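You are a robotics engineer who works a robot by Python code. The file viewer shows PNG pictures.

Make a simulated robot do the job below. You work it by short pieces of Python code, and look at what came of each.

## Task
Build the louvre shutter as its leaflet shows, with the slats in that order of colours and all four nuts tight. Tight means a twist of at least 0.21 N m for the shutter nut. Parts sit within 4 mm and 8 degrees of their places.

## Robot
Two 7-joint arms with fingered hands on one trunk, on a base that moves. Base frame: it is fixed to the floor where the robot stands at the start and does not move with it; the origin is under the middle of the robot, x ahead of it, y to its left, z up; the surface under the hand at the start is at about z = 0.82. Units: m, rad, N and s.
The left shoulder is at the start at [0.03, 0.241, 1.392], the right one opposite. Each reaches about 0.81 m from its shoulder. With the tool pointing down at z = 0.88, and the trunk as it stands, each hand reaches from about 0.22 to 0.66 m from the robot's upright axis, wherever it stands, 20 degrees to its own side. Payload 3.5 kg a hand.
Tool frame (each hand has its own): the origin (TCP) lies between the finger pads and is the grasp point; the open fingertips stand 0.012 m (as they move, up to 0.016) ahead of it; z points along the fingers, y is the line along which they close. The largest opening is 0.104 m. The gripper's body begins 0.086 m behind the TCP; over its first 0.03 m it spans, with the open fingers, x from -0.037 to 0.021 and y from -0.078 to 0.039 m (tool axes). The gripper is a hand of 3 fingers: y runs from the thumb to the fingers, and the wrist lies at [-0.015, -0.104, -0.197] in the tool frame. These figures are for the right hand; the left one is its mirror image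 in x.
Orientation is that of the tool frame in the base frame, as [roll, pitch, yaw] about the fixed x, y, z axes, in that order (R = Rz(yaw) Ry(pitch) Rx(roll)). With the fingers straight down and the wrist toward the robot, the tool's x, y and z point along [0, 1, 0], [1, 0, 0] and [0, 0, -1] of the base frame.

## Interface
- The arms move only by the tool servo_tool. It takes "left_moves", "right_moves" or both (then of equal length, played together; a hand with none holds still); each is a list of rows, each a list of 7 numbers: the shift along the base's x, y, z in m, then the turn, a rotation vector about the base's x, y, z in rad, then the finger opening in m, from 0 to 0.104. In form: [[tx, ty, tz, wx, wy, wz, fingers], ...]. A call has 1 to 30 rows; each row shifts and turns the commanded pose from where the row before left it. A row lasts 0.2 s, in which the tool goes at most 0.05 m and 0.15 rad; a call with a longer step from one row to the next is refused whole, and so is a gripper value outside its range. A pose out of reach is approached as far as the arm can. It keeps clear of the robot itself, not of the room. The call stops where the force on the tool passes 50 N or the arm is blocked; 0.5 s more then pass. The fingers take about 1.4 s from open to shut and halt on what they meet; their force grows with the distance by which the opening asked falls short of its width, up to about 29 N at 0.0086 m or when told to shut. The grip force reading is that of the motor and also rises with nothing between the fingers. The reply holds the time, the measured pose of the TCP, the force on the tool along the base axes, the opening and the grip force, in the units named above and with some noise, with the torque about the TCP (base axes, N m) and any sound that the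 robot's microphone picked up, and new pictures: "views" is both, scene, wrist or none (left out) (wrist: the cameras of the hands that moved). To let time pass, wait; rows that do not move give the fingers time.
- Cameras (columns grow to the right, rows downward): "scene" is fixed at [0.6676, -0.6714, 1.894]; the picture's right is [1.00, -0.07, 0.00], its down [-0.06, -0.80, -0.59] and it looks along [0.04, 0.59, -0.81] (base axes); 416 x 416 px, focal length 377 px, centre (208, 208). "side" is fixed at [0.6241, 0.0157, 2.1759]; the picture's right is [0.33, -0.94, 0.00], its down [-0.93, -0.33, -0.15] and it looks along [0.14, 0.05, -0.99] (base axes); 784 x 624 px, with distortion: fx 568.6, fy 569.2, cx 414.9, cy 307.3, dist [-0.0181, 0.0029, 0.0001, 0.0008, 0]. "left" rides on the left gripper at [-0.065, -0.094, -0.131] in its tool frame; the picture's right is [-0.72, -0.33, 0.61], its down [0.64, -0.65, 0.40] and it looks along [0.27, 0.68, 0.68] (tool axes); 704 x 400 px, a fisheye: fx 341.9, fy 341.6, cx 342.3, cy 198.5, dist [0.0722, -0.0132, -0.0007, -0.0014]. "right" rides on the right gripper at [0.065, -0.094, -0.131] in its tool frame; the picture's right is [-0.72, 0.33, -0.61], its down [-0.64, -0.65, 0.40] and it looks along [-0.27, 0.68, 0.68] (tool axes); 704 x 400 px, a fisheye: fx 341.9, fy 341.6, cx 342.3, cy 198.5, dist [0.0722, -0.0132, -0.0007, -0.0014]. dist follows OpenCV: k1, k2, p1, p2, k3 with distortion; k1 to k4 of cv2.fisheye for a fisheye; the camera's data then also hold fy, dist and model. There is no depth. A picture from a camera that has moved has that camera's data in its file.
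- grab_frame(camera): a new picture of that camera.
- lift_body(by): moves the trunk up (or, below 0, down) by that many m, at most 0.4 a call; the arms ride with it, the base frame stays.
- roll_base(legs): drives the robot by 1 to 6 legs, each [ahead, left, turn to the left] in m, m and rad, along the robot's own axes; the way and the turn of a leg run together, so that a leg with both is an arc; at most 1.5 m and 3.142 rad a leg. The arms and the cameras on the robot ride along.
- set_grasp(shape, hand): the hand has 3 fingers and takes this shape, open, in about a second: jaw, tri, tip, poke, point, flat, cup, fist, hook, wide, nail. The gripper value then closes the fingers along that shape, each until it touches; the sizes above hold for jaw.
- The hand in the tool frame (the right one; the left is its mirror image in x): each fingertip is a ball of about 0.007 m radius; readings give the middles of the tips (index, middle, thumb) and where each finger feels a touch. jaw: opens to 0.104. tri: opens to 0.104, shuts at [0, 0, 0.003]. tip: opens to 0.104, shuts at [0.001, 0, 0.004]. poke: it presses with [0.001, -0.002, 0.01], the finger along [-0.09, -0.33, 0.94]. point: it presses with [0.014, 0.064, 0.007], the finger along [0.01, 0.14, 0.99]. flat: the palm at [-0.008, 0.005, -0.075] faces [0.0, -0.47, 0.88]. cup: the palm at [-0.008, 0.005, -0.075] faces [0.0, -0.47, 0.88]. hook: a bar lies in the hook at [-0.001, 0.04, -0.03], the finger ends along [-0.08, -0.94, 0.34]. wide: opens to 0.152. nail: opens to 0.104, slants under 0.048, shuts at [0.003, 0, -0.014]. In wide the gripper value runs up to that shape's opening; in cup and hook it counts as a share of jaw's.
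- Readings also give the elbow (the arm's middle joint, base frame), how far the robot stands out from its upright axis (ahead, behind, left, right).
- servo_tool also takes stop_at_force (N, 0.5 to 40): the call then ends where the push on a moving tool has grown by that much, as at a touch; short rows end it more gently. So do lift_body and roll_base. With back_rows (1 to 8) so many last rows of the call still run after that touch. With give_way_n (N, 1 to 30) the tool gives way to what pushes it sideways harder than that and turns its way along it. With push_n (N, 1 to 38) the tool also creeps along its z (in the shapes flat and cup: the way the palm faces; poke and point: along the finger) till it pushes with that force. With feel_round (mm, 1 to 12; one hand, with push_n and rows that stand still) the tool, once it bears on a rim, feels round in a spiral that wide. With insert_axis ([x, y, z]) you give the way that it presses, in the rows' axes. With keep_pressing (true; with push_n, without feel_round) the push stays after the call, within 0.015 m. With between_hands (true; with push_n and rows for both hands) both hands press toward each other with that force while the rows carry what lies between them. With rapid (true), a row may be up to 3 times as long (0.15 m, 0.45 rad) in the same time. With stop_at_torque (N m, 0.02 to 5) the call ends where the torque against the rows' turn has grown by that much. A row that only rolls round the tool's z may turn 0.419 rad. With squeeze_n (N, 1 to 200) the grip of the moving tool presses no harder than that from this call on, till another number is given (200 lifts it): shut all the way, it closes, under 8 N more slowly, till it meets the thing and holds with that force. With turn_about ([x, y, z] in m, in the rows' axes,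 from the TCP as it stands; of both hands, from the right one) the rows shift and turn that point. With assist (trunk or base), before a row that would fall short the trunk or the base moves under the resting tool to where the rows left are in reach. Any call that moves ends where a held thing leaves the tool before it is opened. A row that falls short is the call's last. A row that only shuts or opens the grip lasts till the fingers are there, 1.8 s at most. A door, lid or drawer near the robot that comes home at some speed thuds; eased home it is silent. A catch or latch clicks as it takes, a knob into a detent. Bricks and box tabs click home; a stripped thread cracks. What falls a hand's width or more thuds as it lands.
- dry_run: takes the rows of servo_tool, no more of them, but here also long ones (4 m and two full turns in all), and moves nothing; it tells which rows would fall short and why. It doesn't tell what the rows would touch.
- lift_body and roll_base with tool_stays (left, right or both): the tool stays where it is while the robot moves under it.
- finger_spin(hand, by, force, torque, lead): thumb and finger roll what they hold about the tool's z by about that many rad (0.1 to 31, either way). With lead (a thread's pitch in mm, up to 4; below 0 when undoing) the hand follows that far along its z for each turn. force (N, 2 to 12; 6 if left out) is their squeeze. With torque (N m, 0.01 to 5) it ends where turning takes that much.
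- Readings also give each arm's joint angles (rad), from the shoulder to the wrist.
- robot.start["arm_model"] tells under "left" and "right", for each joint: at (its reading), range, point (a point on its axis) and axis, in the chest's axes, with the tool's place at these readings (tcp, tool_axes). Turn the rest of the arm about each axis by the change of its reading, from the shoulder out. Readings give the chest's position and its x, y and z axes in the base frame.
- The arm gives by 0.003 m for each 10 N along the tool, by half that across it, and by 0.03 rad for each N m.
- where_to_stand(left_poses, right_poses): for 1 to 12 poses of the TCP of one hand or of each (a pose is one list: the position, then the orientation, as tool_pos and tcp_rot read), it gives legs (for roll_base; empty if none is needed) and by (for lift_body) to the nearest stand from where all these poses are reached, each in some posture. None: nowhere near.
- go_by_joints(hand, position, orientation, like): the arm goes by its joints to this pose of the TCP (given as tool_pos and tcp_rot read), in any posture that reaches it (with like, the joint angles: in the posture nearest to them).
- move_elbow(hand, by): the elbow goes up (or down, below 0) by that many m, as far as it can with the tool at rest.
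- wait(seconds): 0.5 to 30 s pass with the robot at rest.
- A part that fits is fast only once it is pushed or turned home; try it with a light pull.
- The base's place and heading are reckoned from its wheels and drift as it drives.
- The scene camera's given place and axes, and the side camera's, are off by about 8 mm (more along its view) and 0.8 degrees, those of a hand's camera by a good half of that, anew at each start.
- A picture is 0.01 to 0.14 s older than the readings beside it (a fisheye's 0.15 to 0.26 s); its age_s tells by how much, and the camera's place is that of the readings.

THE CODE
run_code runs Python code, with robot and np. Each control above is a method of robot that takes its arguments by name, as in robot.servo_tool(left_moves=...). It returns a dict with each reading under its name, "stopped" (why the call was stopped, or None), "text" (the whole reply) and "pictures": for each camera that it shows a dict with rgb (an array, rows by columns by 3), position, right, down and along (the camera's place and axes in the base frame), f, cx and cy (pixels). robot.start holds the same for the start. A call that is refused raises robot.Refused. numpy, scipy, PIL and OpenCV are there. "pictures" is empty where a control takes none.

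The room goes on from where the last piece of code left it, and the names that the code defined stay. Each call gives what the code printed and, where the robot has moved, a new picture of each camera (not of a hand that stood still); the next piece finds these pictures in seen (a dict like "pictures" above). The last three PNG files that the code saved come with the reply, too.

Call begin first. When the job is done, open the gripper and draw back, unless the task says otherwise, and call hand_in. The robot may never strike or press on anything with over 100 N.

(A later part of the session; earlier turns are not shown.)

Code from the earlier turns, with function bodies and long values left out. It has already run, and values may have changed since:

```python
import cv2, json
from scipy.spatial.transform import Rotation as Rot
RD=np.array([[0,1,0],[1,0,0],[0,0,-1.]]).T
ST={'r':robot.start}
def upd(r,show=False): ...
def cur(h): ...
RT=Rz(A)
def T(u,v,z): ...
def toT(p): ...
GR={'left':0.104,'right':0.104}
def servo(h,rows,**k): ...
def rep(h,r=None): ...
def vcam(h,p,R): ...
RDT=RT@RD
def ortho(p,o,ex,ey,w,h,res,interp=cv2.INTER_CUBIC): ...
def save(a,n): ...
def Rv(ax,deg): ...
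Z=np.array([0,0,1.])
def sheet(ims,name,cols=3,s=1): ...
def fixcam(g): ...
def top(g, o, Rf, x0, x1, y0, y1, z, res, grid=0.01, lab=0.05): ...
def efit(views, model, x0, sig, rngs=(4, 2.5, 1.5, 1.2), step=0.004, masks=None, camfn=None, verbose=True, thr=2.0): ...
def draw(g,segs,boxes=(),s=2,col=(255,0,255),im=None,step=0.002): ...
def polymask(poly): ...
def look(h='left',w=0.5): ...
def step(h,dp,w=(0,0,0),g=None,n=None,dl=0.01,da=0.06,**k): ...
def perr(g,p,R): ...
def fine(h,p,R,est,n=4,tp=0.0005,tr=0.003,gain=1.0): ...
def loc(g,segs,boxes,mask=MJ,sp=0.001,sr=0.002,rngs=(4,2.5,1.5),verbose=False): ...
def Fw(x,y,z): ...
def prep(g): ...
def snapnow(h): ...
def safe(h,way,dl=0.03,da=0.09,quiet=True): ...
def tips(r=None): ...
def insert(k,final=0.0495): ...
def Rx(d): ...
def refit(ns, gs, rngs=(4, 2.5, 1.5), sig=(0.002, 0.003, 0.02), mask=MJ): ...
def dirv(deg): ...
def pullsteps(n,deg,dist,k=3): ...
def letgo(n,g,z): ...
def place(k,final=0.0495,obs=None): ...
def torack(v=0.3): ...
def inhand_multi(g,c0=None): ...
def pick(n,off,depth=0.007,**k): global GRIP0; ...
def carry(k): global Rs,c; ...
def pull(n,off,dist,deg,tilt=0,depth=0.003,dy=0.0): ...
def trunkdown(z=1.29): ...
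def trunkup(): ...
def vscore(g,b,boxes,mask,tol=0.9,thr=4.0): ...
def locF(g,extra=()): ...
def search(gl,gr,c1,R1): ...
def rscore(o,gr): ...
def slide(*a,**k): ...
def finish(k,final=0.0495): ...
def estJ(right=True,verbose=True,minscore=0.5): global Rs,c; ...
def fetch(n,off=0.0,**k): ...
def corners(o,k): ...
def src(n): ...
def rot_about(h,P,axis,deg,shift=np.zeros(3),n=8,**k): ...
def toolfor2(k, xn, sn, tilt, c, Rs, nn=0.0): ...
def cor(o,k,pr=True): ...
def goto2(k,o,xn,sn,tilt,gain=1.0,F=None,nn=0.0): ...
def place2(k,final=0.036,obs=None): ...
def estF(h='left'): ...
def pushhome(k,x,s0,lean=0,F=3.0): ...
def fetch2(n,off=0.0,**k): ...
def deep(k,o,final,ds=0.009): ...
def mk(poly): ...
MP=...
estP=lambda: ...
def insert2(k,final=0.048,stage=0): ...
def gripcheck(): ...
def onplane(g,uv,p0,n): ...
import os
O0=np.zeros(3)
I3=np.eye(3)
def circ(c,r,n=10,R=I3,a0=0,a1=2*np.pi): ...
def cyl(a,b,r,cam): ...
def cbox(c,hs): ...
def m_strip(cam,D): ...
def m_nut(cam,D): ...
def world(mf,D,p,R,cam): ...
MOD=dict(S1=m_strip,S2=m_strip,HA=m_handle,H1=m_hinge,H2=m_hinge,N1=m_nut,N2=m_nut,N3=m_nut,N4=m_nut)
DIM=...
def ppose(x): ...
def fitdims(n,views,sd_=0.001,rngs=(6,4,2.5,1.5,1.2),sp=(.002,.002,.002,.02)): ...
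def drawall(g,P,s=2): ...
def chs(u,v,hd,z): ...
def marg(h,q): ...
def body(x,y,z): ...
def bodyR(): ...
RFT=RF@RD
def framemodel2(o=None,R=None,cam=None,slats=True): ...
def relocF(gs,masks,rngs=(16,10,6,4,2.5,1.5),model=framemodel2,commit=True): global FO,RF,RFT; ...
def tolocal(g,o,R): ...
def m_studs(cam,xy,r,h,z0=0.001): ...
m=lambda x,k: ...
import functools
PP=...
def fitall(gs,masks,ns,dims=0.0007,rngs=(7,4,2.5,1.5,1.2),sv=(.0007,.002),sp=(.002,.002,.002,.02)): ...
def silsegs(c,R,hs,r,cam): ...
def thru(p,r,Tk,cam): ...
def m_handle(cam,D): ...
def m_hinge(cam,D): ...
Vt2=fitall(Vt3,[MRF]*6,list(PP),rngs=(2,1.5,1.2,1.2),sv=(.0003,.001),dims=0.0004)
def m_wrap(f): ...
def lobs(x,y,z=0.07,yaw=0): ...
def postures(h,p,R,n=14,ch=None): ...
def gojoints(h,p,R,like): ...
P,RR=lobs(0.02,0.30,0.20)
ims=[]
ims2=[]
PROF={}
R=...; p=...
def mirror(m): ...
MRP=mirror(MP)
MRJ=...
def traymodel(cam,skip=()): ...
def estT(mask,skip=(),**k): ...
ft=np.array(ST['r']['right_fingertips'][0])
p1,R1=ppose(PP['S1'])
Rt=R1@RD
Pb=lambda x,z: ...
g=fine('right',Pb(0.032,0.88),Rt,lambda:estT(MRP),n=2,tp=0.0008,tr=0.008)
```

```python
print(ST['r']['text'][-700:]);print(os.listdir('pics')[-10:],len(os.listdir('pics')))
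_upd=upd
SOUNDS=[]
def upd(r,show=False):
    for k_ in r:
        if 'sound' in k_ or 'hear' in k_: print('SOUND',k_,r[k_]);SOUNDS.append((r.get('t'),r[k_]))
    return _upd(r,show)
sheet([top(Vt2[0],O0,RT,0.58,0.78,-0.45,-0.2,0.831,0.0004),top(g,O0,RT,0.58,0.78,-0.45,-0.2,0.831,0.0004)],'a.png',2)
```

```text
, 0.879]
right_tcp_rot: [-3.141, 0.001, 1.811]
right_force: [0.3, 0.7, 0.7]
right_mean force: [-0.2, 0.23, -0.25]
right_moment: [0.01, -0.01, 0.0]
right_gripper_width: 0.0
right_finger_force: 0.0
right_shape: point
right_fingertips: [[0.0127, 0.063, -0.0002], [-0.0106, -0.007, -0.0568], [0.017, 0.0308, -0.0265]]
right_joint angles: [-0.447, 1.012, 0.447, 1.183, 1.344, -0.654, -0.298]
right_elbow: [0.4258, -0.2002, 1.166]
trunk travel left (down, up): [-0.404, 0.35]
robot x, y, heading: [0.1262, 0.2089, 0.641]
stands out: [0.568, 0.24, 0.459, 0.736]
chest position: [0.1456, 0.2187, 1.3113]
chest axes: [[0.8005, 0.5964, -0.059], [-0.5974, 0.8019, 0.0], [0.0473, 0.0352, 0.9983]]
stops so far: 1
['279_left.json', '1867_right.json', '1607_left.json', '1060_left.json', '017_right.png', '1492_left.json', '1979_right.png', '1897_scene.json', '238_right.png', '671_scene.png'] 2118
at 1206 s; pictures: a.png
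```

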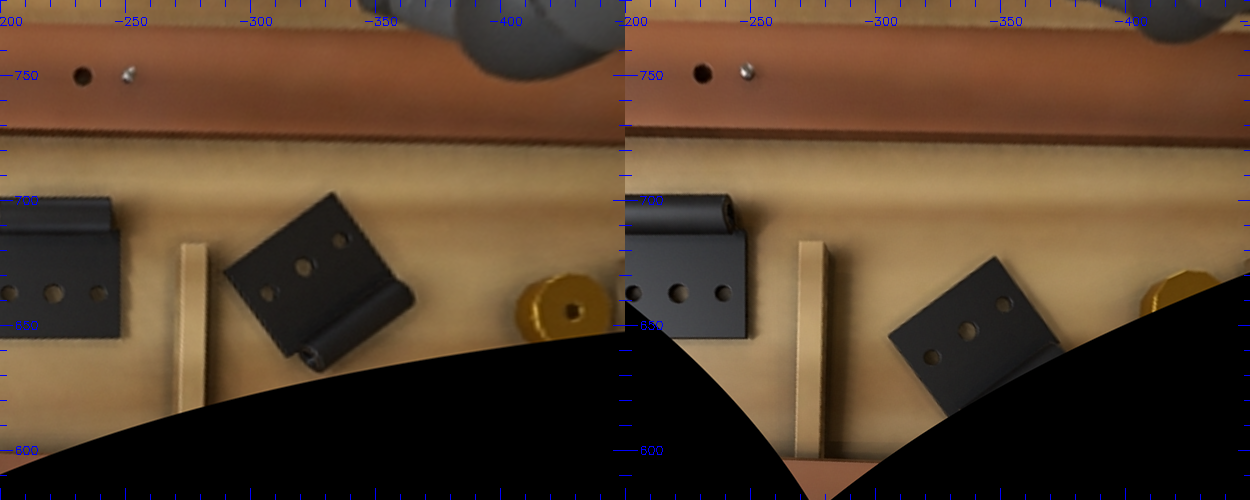

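```python
PP['H2'][0]=0.648;PP['H2'][1]=-0.337
def fitparts(g,ns,mask,rngs=(5,3,2,1.3),sp=(.003,.003,.0003,.03)):
    oth=[n for n in PP if n not in ns];N=4*len(ns);cam=g['position']
    S0,B0=traymodel(cam,ns) if oth else (np.zeros((0,2,3)),[])
    def cf(x,k): d=x[N:];return dict(vcam(g['hand'],g['p']+d[:3],Rot.from_rotvec(d[3:]).as_matrix()@g['R']),rgb=g['rgb'],f32b=prep(g))
    @functools.lru_cache(64)
    def m_(x):
        R=[world(MOD[n],DIM[n],*ppose(x[4*i:4*i+4]),cam) for i,n in enumerate(ns)];return np.concatenate([S0]+[r[0] for r in R]),B0+sum([r[1] for r in R],[])
    m=lambda x,k:m_(tuple(x[:N]))
    x,sd=efit([g],m,np.r_[np.concatenate([PP[n] for n in ns]),np.zeros(6)],list(sp)*len(ns)+[.0007]*3+[.002]*3,rngs=rngs,step=0.003,masks=[mask],camfn=cf)
    for i,n in enumerate(ns): print('  ',n,(x[4*i:4*i+3]*1000).round(1),np.degrees(x[4*i+3]).round(2),'moved',((x[4*i:4*i+3]-PP[n][:3])*1000).round(1));PP[n]=list(x[4*i:4*i+4])
    return draw(cf(x,0),*m(x,0))
fitparts(g,['H2'],MRP)
eT=lambda:estT(MRP)
g=eT();dp,w=perr(g,Pb(0.032,0.845),Rt);step('right',dp,w,dl=0.006,stop_at_force=3)
g=eT();dp,w=perr(g,Pb(0.032,0.8358),Rt);print(toT(dp));r=step('right',dp,w,dl=0.003,stop_at_force=2.5)
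g=eT();print(toT(g['p']+g['R']@ft),ST['r']['right_mean force'])
r=step('right',-R1[:,0]*0.0155,dl=0.002,stop_at_force=4);g=look('right');print(toT(g['p']+g['R']@ft),ST['r']['right_mean force'])
step('right',R1[:,0]*0.003,n=1);step('right',[0,0,0.05],dl=0.01)
PP['S1'][0]-=0.011
g=look('right');save(fitparts(g,['S1'],MRP,rngs=(9,6,3,2,1.3)),'a.png')
```

```text
efit n 662 med px 0.12 inl 0.94
   H2 [ 647.6 -337.1  828. ] -143.35 moved [-0.4 -0.1 -0.1]
[-0.0012 -0.001  -0.0106]
[ 0.7758 -0.3622  0.8355] [-0.12, 0.06, 0.02]
[ 0.7608 -0.3612  0.8349] [0.25, -0.04, -0.22]
efit n 753 med px 0.14 inl 0.91
   S1 [ 732.1 -358.5  827.8] -0.92 moved [-1.7  1.1 -0.1]
at 1216 s; pictures: scene, right, side, a.png
```

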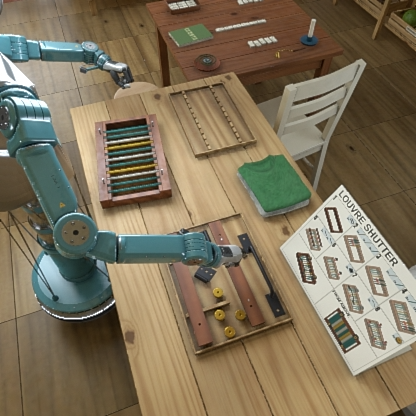

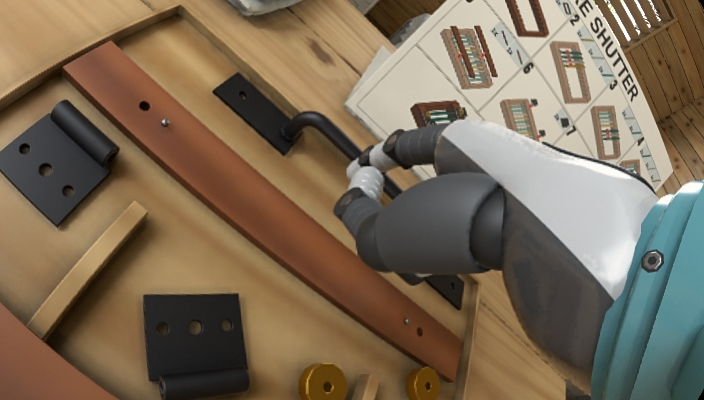

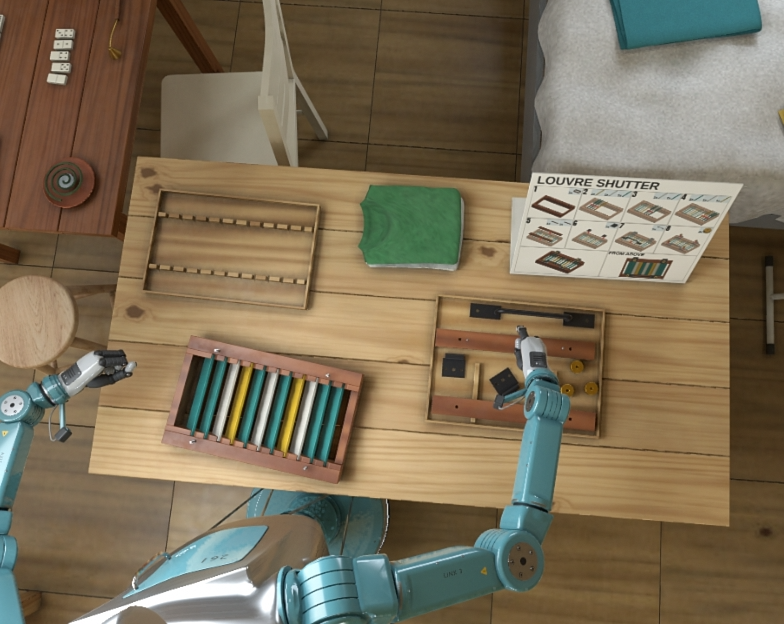

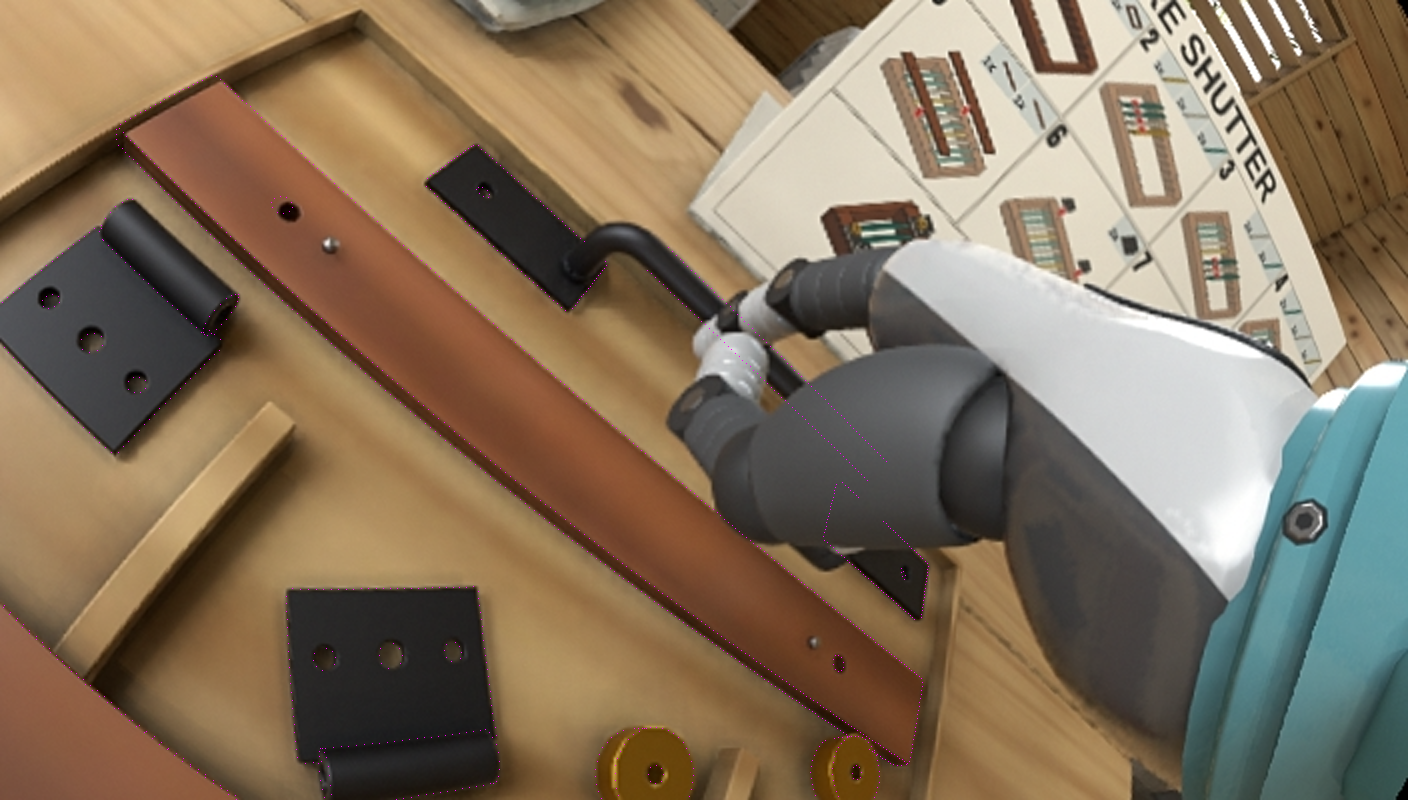

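```python
def tipsR(r=None):
    r=r or ST['r'];t=np.array(r['right_fingertips']);tc=r.get('right_touch')
    return 'ff %.1f w %.1f tips %s touch %s F %s'%(r['right_finger_force'],r['right_gripper_width']*1000,(t*1000).round(1).tolist(),[None if a is None else (np.array(a)*1000).round(1).tolist() for a in tc] if tc else None,toT(r.get('right_mean force',r['right_force'])).round(1))
p1,R1=ppose(PP['S1']);Rt=R1@RD;Pz=lambda z:np.r_[p1[:2],z]
safe('right',[(Pz(0.91),Rt)]);upd(robot.set_grasp(shape='jaw',hand='right'));servo('right',[[0,0,0,0,0,0,0.053]])
eJ=lambda:estT(MRJ)
safe('right',[(Pz(0.88),Rt)])
g=fine('right',Pz(0.858),Rt,eJ,n=2,tp=0.0007,tr=0.004)
dp,w=perr(g,Pz(0.844),Rt);step('right',dp,w,dl=0.005,stop_at_force=3)
g=eJ();dp,w=perr(g,Pz(0.8365),Rt);print(toT(dp));r=step('right',dp,w,dl=0.0015,stop_at_force=2.5)
g=eJ();print(toT(g['p']),tipsR());save(draw(g,*traymodel(g['position'])),'a.png')
```

```text
fine 0 [  1.18  -0.74 -21.32] [-1.9  0.3 -4.7] dx [ 0.4  0.1 -0.8  1.   0.7  0.6]
  fine 1 [ 0.01 -1.2  -1.09] [-2.   0.2 -4.8] dx [ 0.5 -0.3  0.3  1.4  0.6  0.6]
  fine 2 [0.37 0.36 0.13] [-1.6  0.5  4. ] dx [ 0.6 -0.5 -0.7  1.3  0.1  1.2]
[-0.0007 -0.     -0.007 ]
[ 0.732  -0.3586  0.8378] ff 0.1 w 52.6 tips [[5.8, 34.4, 3.8], [-11.0, 32.9, 4.2], [0.3, -34.3, 2.8]] touch [[10.0, 36.2, 11.6], [-7.0, 31.9, 12.0], [3.6, -38.0, 12.1]] F [-0.2  0.1  2.3]
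at 1226 s; pictures: scene, right, side, a.png
```

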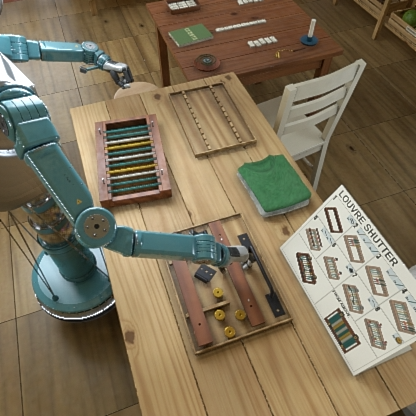

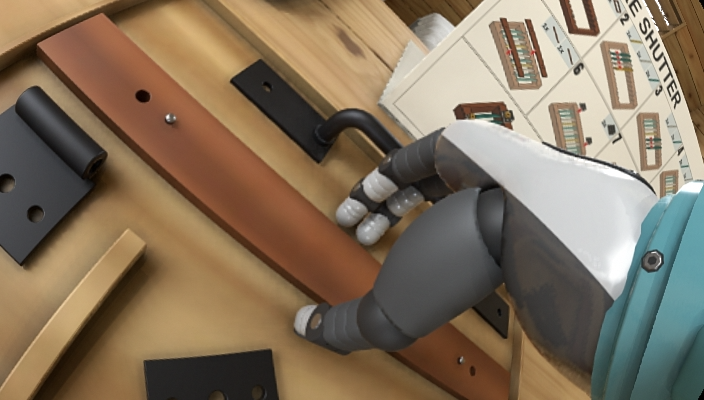

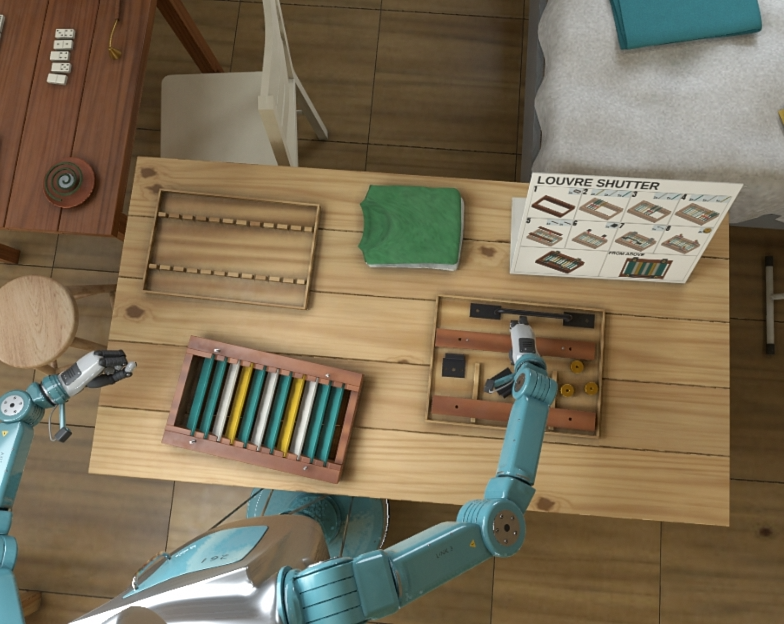

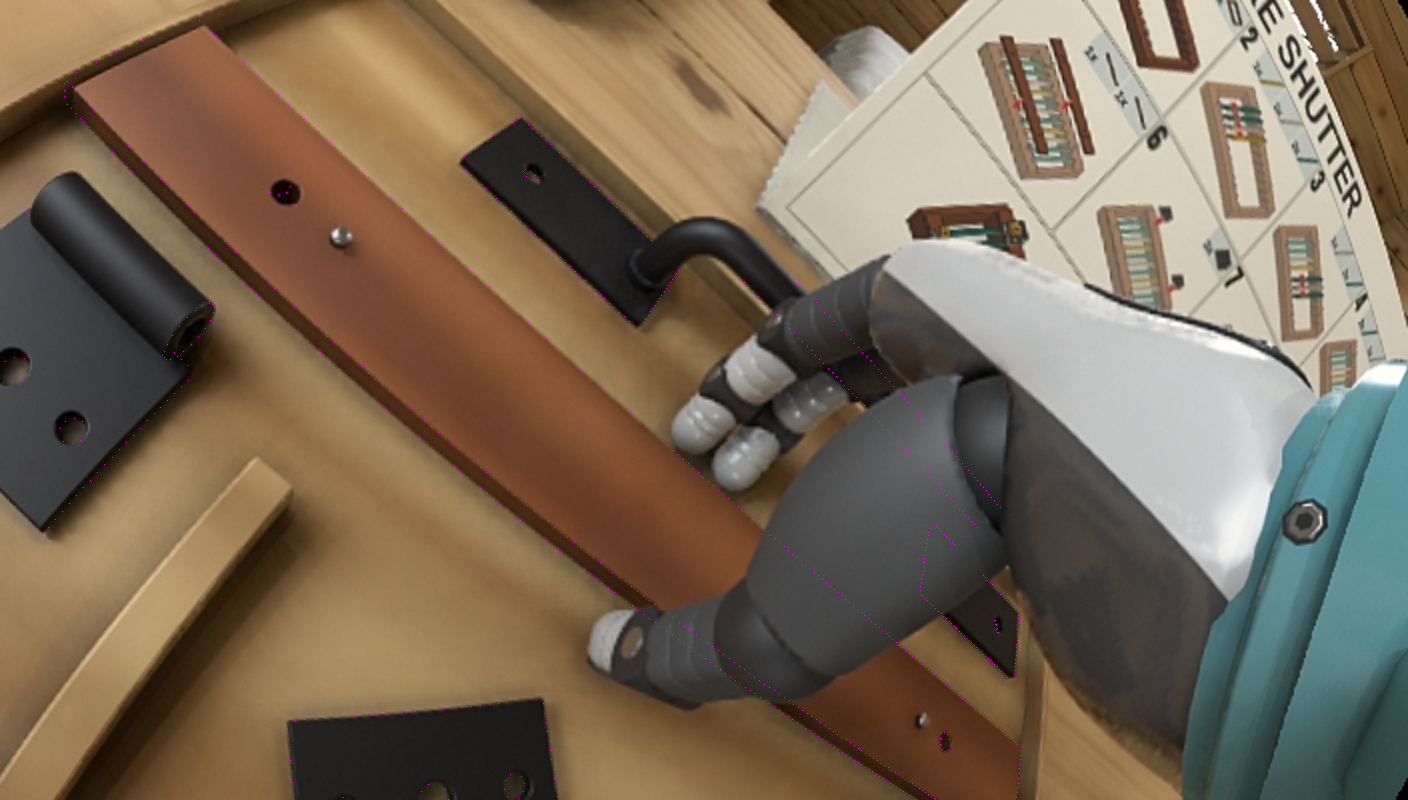

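```python
r=servo('right',[[0,0,0,0,0,0,0.048],[0,0,0,0,0,0,0.044],[0,0,0,0,0,0,0.0],[0,0,0,0,0,0,0.0]],squeeze_n=6);upd(robot.wait(seconds=0.5));print(tipsR())
g=look('right');save(fitparts(g,['S1'],MRJ),'a.png');print(toT(g['p']))
```

```text
ff 6.0 w 40.1 tips [[6.4, 27.9, 4.1], [-10.7, 28.5, 3.9], [0.2, -25.6, 3.0]] touch [[7.2, 23.1, 5.3], [-10.4, 23.1, 5.7], [-0.8, -20.3, 4.2]] F [ 0.7 -0.1  2.8]
efit n 484 med px 0.13 inl 0.94
   S1 [ 733.2 -357.8  827.6] -0.94 moved [ 1.1  0.7 -0.1]
[ 0.7321 -0.3581  0.8378]
at 1229 s; pictures: scene, right, side, a.png
```

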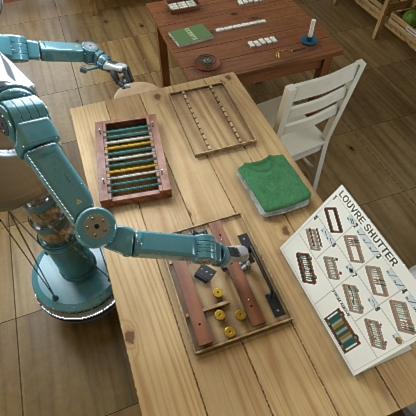

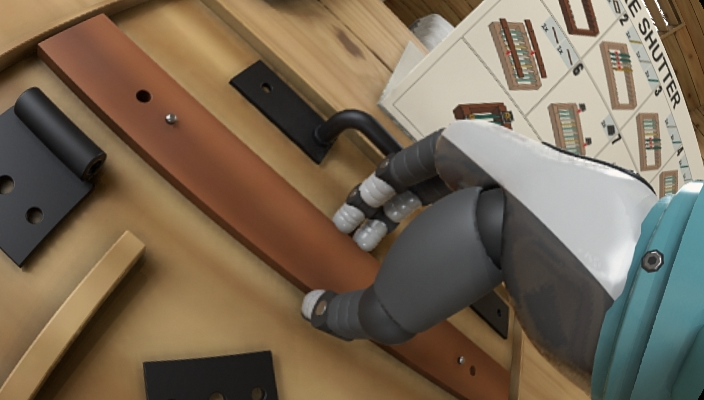

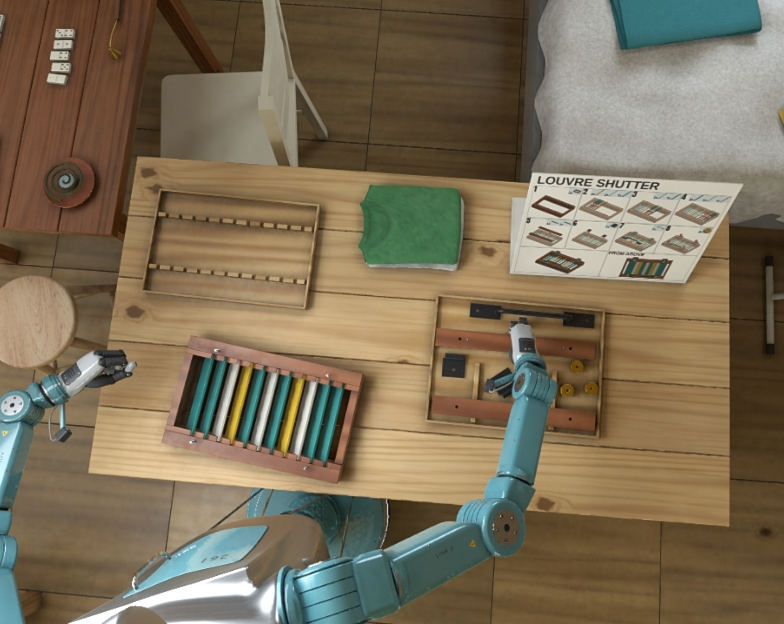

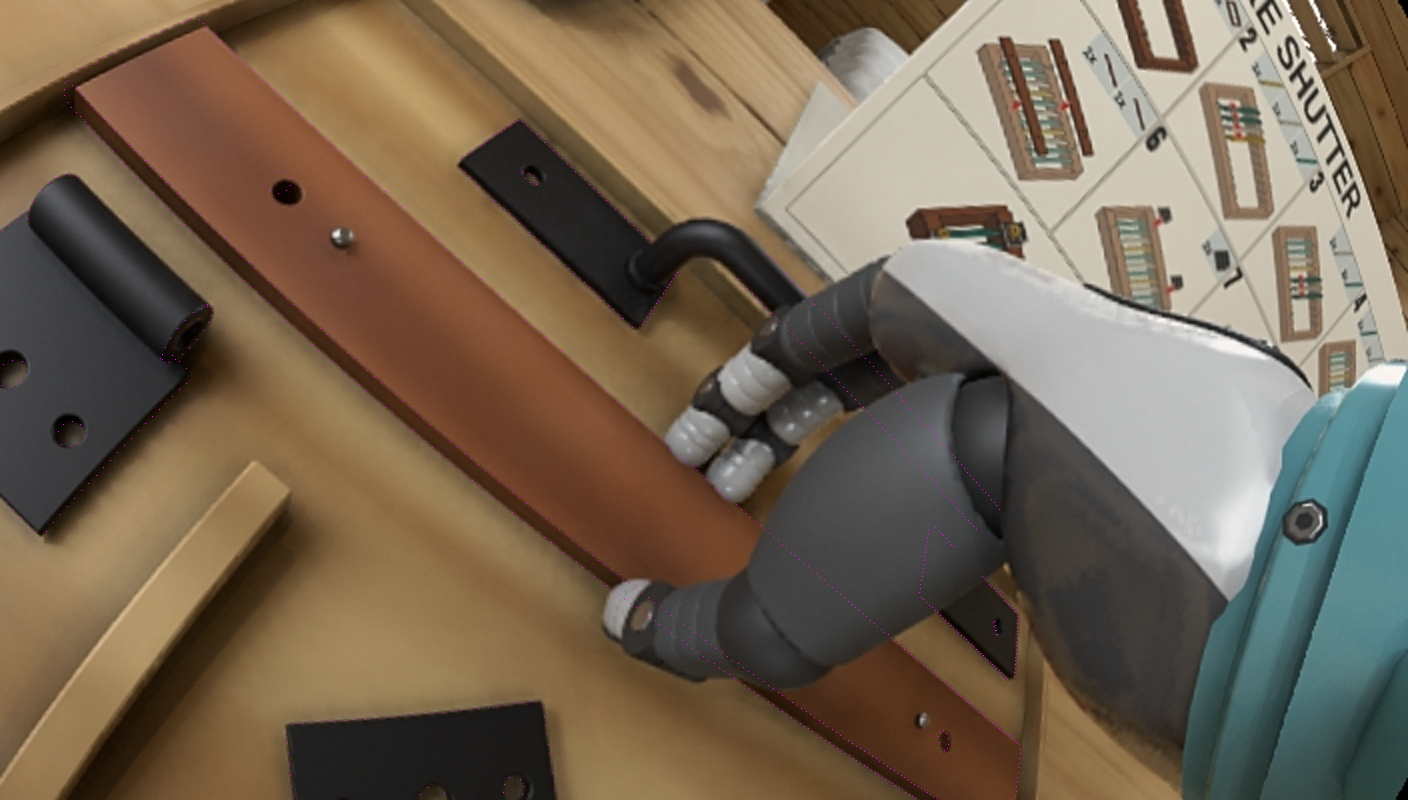

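```python
HELD={}
def sethold(n,g,h='right'):
    p,R=ppose(PP[n]);HELD.update(n=n,c=g['R'].T@(p-g['p']),R=g['R'].T@R)
def fithold(g,mask,rngs=(5,3,2,1.3),sig=(.002,.001,.001,.02,.03,.02),verbose=True,dims=None):
    n=HELD['n'];v=dict(vcam(g['hand'],np.zeros(3),I3),rgb=g['rgb'],f32b=prep(g));c0,R0=HELD['c'],HELD['R']
    m=lambda x,k:world(MOD[n],DIM[n],c0+x[:3],Rot.from_rotvec(x[3:6]).as_matrix()@R0,v['position'])
    x,sd=efit([v],m,np.zeros(6),sig,rngs=rngs,step=0.003,masks=[mask],verbose=verbose)
    HELD.update(c=c0+x[:3],R=Rot.from_rotvec(x[3:6]).as_matrix()@R0);print('  held',holdstr());return draw(v,*m(x,0))
def holdstr(): return 'c %s rot %s'%((HELD['c']*1000).round(1),np.degrees(Rot.from_matrix(HELD['R']@HELD.get('R0',RD).T).as_rotvec()).round(2))
sethold('S1',g);print(holdstr())
step('right',[0,0,0.006],dl=0.0015)
for i in range(3):
    g=look('right',1.0);print(tipsR());im=fithold(g,MRJ,verbose=False)
save(im,'a.png')
```

```text
c [ 0.3  1.1 10.1] rot [0.11 0.38 0.24]
ff 6.3 w 33.0 tips [[6.3, 24.1, 4.7], [-11.3, 24.4, 3.7], [1.5, -21.9, 2.3]] touch [[7.0, 18.7, 5.0], [-10.5, 18.5, 3.4], [-2.3, -21.8, 10.6]] F [ 0.8 -0.1  2.3]
  held c [ 1.7 -2.7  9.7] rot [ 4.57 -0.33  0.74]
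ff 5.9 w 33.0 tips [[6.3, 24.1, 4.7], [-11.3, 24.4, 3.7], [1.5, -21.9, 2.3]] touch [[5.8, 18.5, 5.2], [-11.3, 19.6, 3.5], [-3.4, -21.3, 9.4]] F [1.  0.3 2.1]
  held c [ 0.6 -3.3  9.1] rot [4.41 0.26 0.18]
ff 6.2 w 33.0 tips [[6.3, 24.1, 4.7], [-11.3, 24.4, 3.7], [1.5, -21.9, 2.3]] touch [[6.5, 19.7, 4.6], [-10.8, 19.1, 3.8], [-3.3, -21.9, 9.8]] F [1.  0.2 2.5]
  held c [ 0.6 -3.5  8.7] rot [4.75 0.31 0.14]
at 1233 s; pictures: scene, right, side, a.png
```

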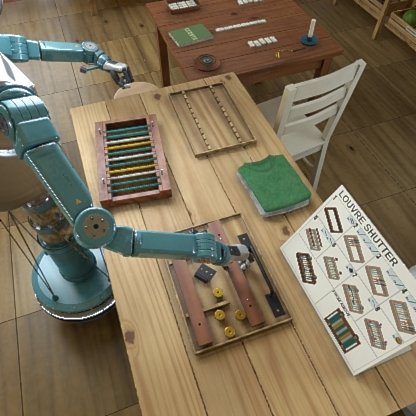

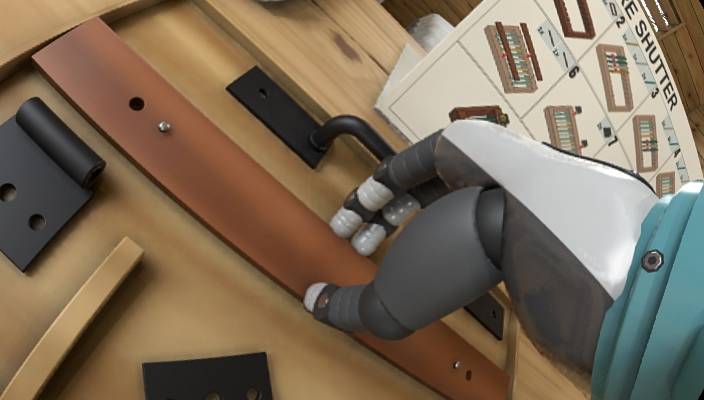

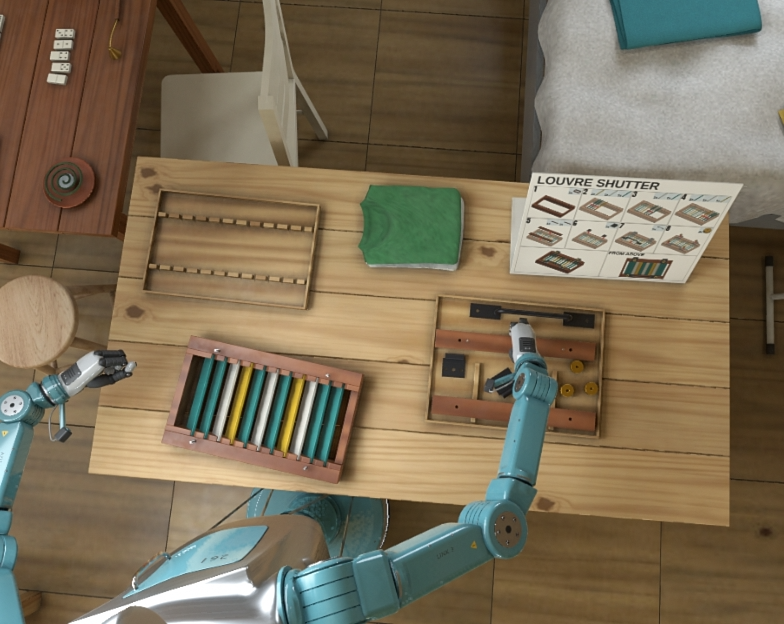

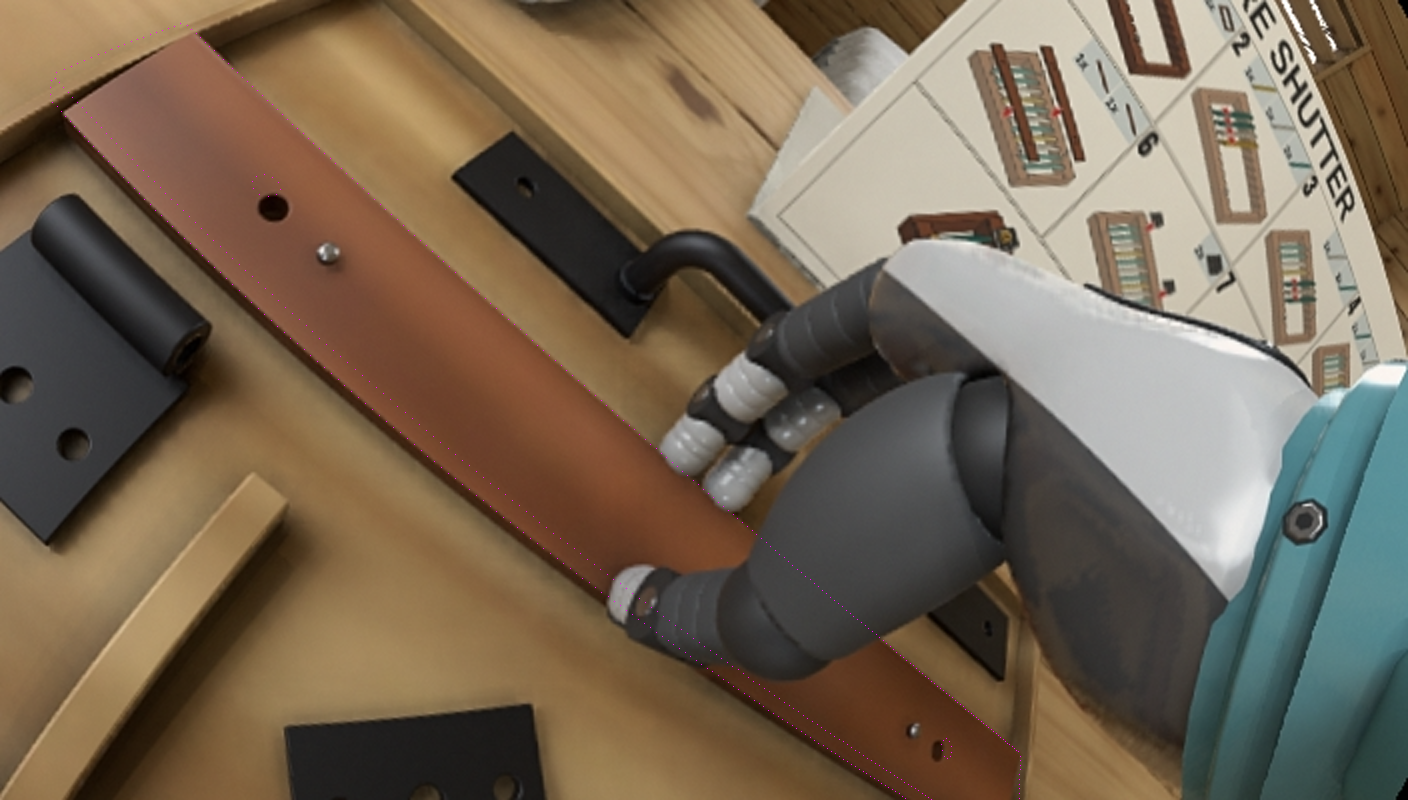

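```python
step('right',[0,0,-0.0035],dl=0.0015,stop_at_force=3)
servo('right',[[0,0,0,0,0,0,w_] for w_ in (0.038,0.044,0.05,0.054)]);upd(robot.wait(seconds=0.5));print(tipsR())
step('right',[0,0,0.02],dl=0.005);step('right',[0,0,0.03],dl=0.015)
upd(robot.set_grasp(shape='nail',hand='right'));servo('right',[[0,0,0,0,0,0,0.051]])
MRN=polymask([(306,300),(325,288),(352,298),(358,318),(378,305),(383,275),(372,245),(380,232),(355,222),(358,195),(385,165),(405,145),(440,122),(462,113),(500,120),(570,143),(660,188),(704,172),(704,400),(583,400),(580,375),(525,335),(500,292),(440,350),(425,368),(385,372),(340,392),(298,372),(296,340)])
PP['S1'][0]-=0.003
g=look('right');save(fitparts(g,['S1','H2'],MRN,rngs=(7,5,3,2,1.3)),'a.png');print(tipsR())
```

```text
STOPPED: stopped in row 3 (right hand): the force on the tool changed by as much as was asked; the commanded pose now lies on the row's line, as far along as the tool got
ff 0.0 w 52.6 tips [[5.4, 34.8, 3.7], [-10.8, 34.1, 4.5], [0.0, -33.6, 2.6]] touch None F [ 0.2 -0.3  0. ]
efit n 498 med px 0.10 inl 0.94
   S1 [ 730.8 -358.4  827.5] -0.75 moved [ 0.6 -0.5 -0.2]
   H2 [ 647.7 -337.3  827.9] -143.16 moved [ 0.  -0.1 -0.1]
ff 0.1 w 50.6 tips [[-0.4, 31.5, -11.9], [-8.9, -4.6, -47.3], [0.3, -32.7, -13.1]] touch None F [-0.1  0.1 -0.1]
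at 1242 s; pictures: scene, right, side, a.png
```

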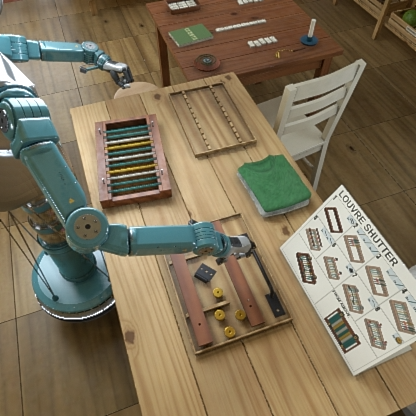

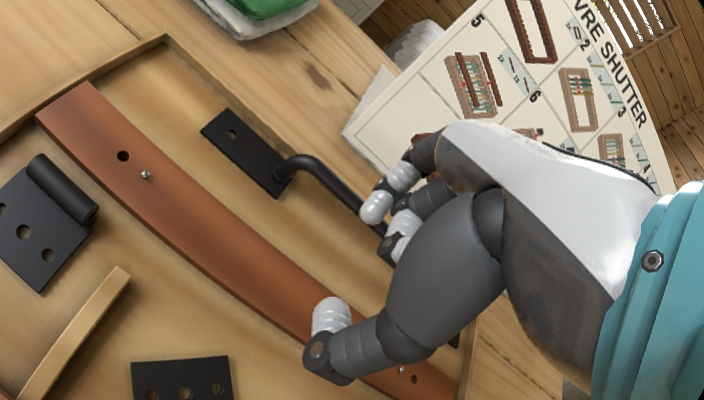

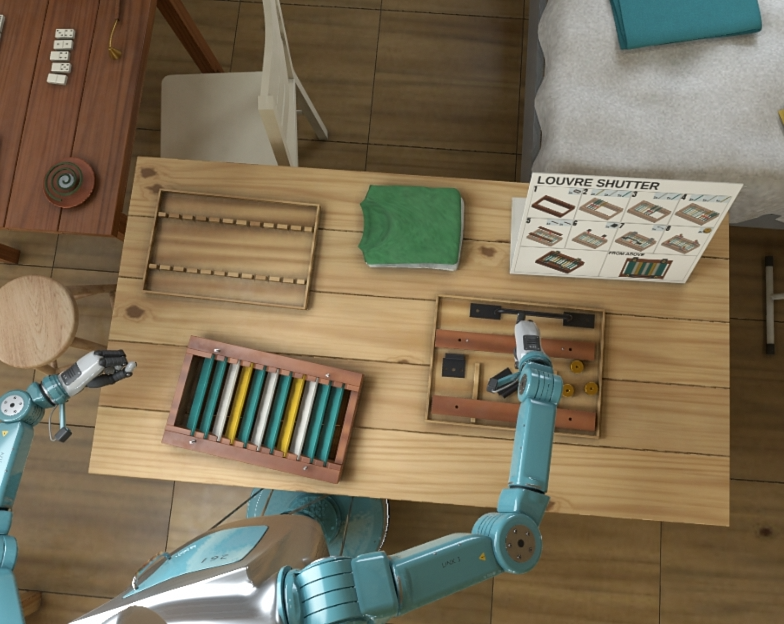

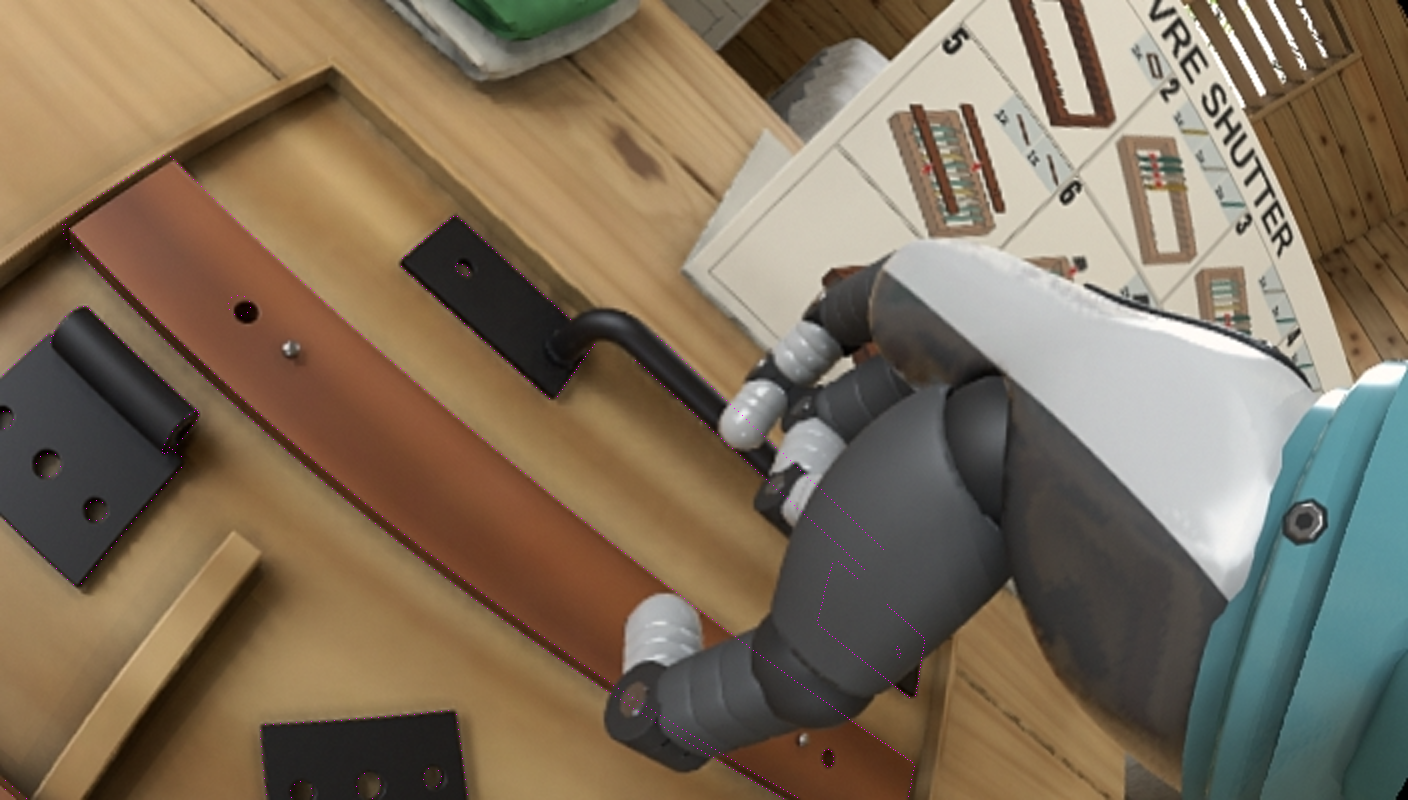

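```python
p1,R1=ppose(PP['S1']);Rt=R1@RD;Pz=lambda z:np.r_[(p1-R1[:,0]*0.001)[:2],z]
eN=lambda:estT(MRN)
g=fine('right',Pz(0.845),Rt,eN,n=2,tp=0.0006,tr=0.004)
dp,w=perr(g,Pz(0.832),Rt);step('right',dp,w,dl=0.004,stop_at_force=3)
g=eN();dp,w=perr(g,Pz(0.826),Rt);print(toT(dp),tipsR());r=step('right',dp,w,dl=0.002,stop_at_force=2.5)
g=eN();dp,w=perr(g,Pz(0.8195),Rt);print(toT(dp),tipsR());r=step('right',dp,w,dl=0.0015,stop_at_force=2.5)
g=eN();print(toT(g['p']),tipsR());save(draw(g,*traymodel(g['position'])),'a.png')
```

```text
fine 0 [ -3.09  -0.24 -46.37] [ 5.6  0.6 -2.3] dx [ 0.8 -0.4 -0.4  1.2  0.2  2.5]
  fine 1 [ 1.9  -0.46 -1.  ] [ 5.7 -0.3 -2. ] dx [ 0.7 -0.1  0.3  0.8  0.9  2.3]
  fine 2 [-0.14 -0.15 -1.19] [-2.7  3.5  6.7] dx [ 0.6  0.3 -0.4  1.8 -0.4  0.1]
[-0.0012 -0.0003 -0.0053] ff 0.0 w 50.6 tips [[-0.4, 31.5, -11.9], [-8.9, -4.6, -47.3], [0.3, -32.7, -13.1]] touch None F [-0.1 -0.2 -0. ]
[ 0.0005  0.0002 -0.0066] ff 0.0 w 50.6 tips [[-0.4, 31.5, -11.9], [-8.9, -4.6, -47.3], [0.3, -32.7, -13.1]] touch None F [-0.  -0.1  0.4]
STOPPED: stopped in row 5 (right hand): the force on the tool changed by as much as was asked; the commanded pose now lies on the row's line, as far along as the tool got
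[ 0.7307 -0.3593  0.8226] ff 0.0 w 50.8 tips [[-0.4, 31.5, -11.9], [-8.9, -4.6, -47.3], [0.3, -32.7, -13.1]] touch [[4.0, 29.2, -3.0], None, None] F [-0.8 -0.1  1.6]
at 1250 s; pictures: scene, right, side, a.png
```

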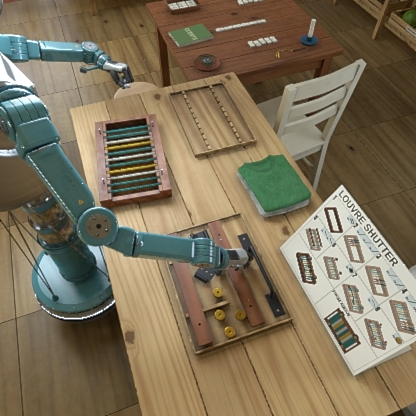

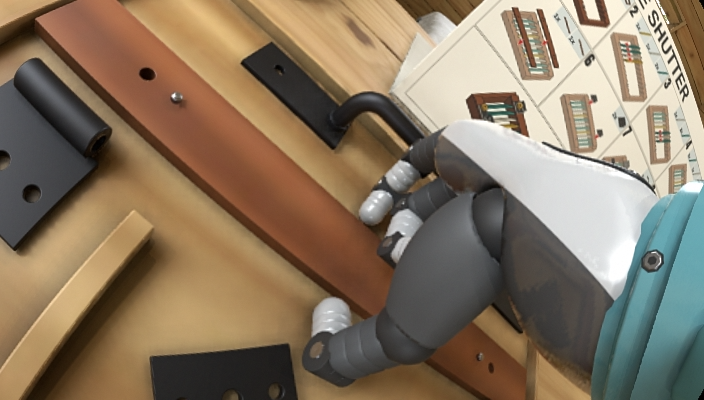

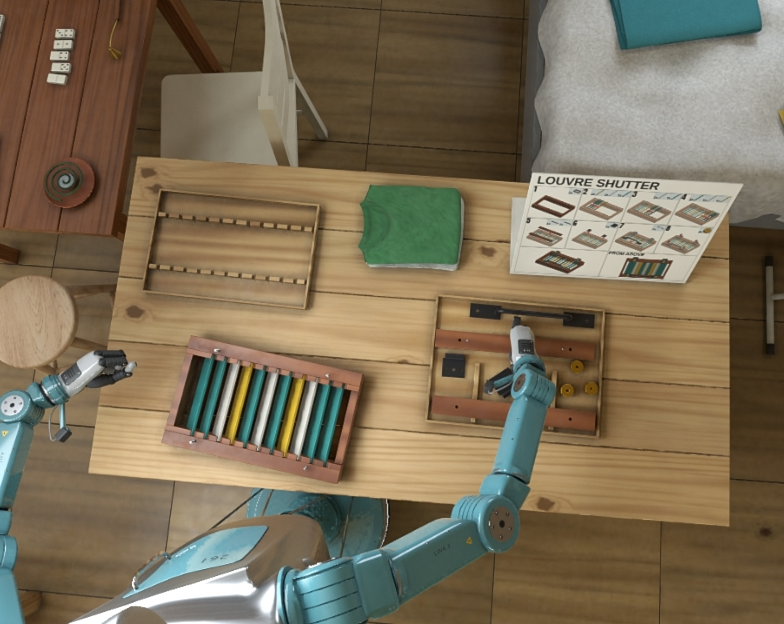

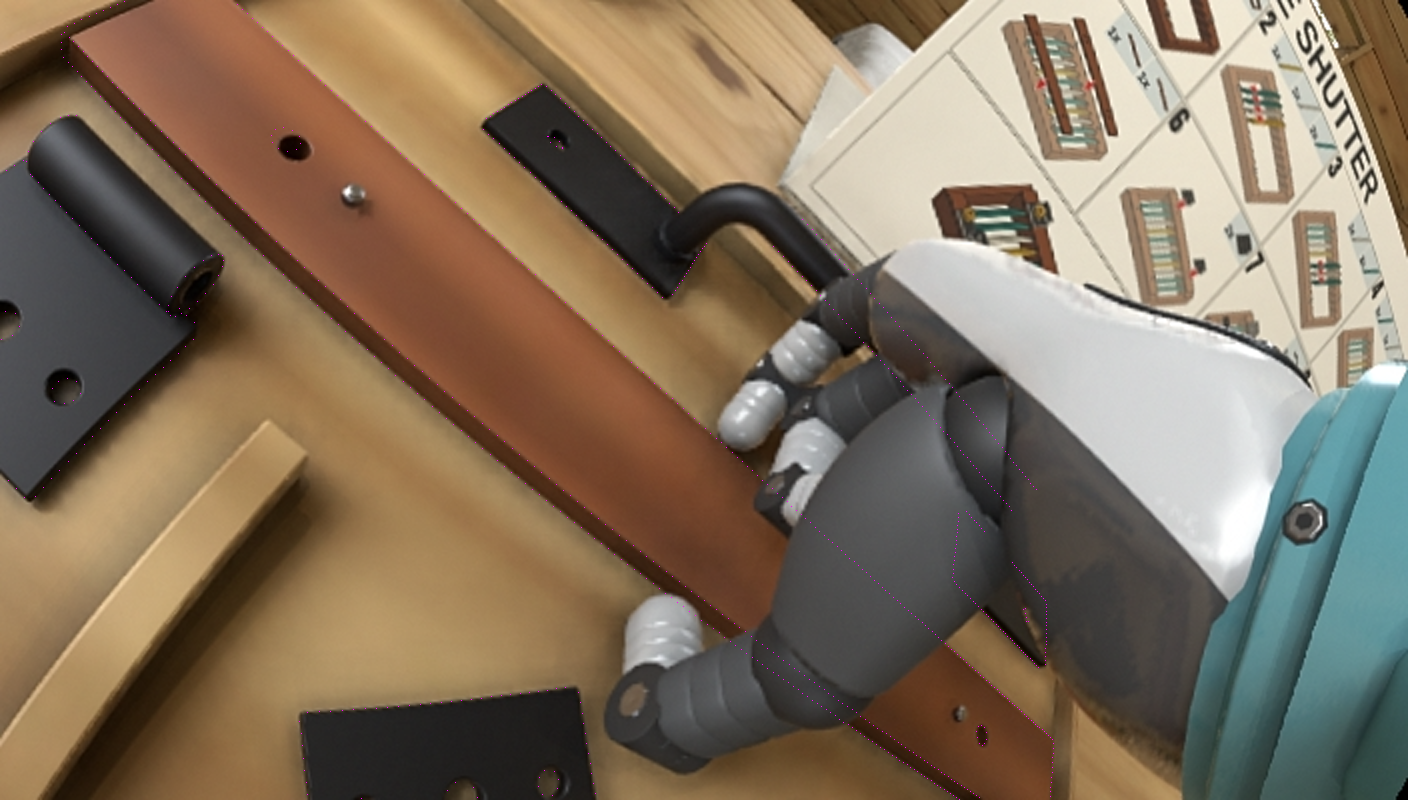

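```python
r=servo('right',[[0,0,0,0,0,0,0.051]]*3,push_n=3);print(tipsR())
r=servo('right',[[0,0,0,0,0,0,0.0]]*2,squeeze_n=5,push_n=3);g=look('right');print(tipsR(),toT(g['p']))
fitparts(g,['S1'],MRN);sethold('S1',g);print(holdstr())
step('right',[0,0,0.006],dl=0.002)
for i in range(2):
    g=look('right',1.0);print(tipsR());im=fithold(g,MRN,verbose=False)
save(im,'a.png')
```

```text
ff 0.0 w 50.6 tips [[-0.4, 31.5, -11.9], [-8.9, -4.6, -47.3], [0.3, -32.7, -13.1]] touch [[4.5, 30.7, -4.1], None, [-3.3, -28.9, -4.3]] F [-0.7  0.   2.3]
ff 5.0 w 37.4 tips [[1.5, 26.0, -14.1], [-9.0, -3.0, -52.0], [1.4, -26.6, -15.5]] touch [[0.1, 21.5, -14.1], None, [1.3, -21.0, -14.2]] F [-0.1 -0.  -0.3] [ 0.7307 -0.3593  0.8204]
efit n 455 med px 0.13 inl 0.93
   S1 [ 729.3 -357.9  828.2] -0.78 moved [-1.5  0.5  0.8]
c [ 1.3 -1.4 -7.9] rot [0.01 0.42 0.07]
ff 4.9 w 36.9 tips [[0.4, 25.5, -14.1], [-8.9, -2.6, -57.1], [1.4, -26.6, -15.5]] touch [[1.0, 21.1, -11.9], None, [-1.8, -21.2, -7.8]] F [-0.  -0.3 -0.7]
  held c [ 7.5  0.6 -4.7] rot [-1.89 -2.48  1.88]
ff 4.9 w 36.9 tips [[0.4, 25.5, -14.1], [-8.9, -2.6, -57.1], [1.4, -26.6, -15.5]] touch [[0.7, 19.7, -11.3], None, [-1.9, -21.4, -8.4]] F [-0.1 -0.2 -1. ]
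  held c [ 7.7  0.7 -4.5] rot [-2.11 -2.45  1.85]
at 1255 s; pictures: scene, right, side, a.png
```

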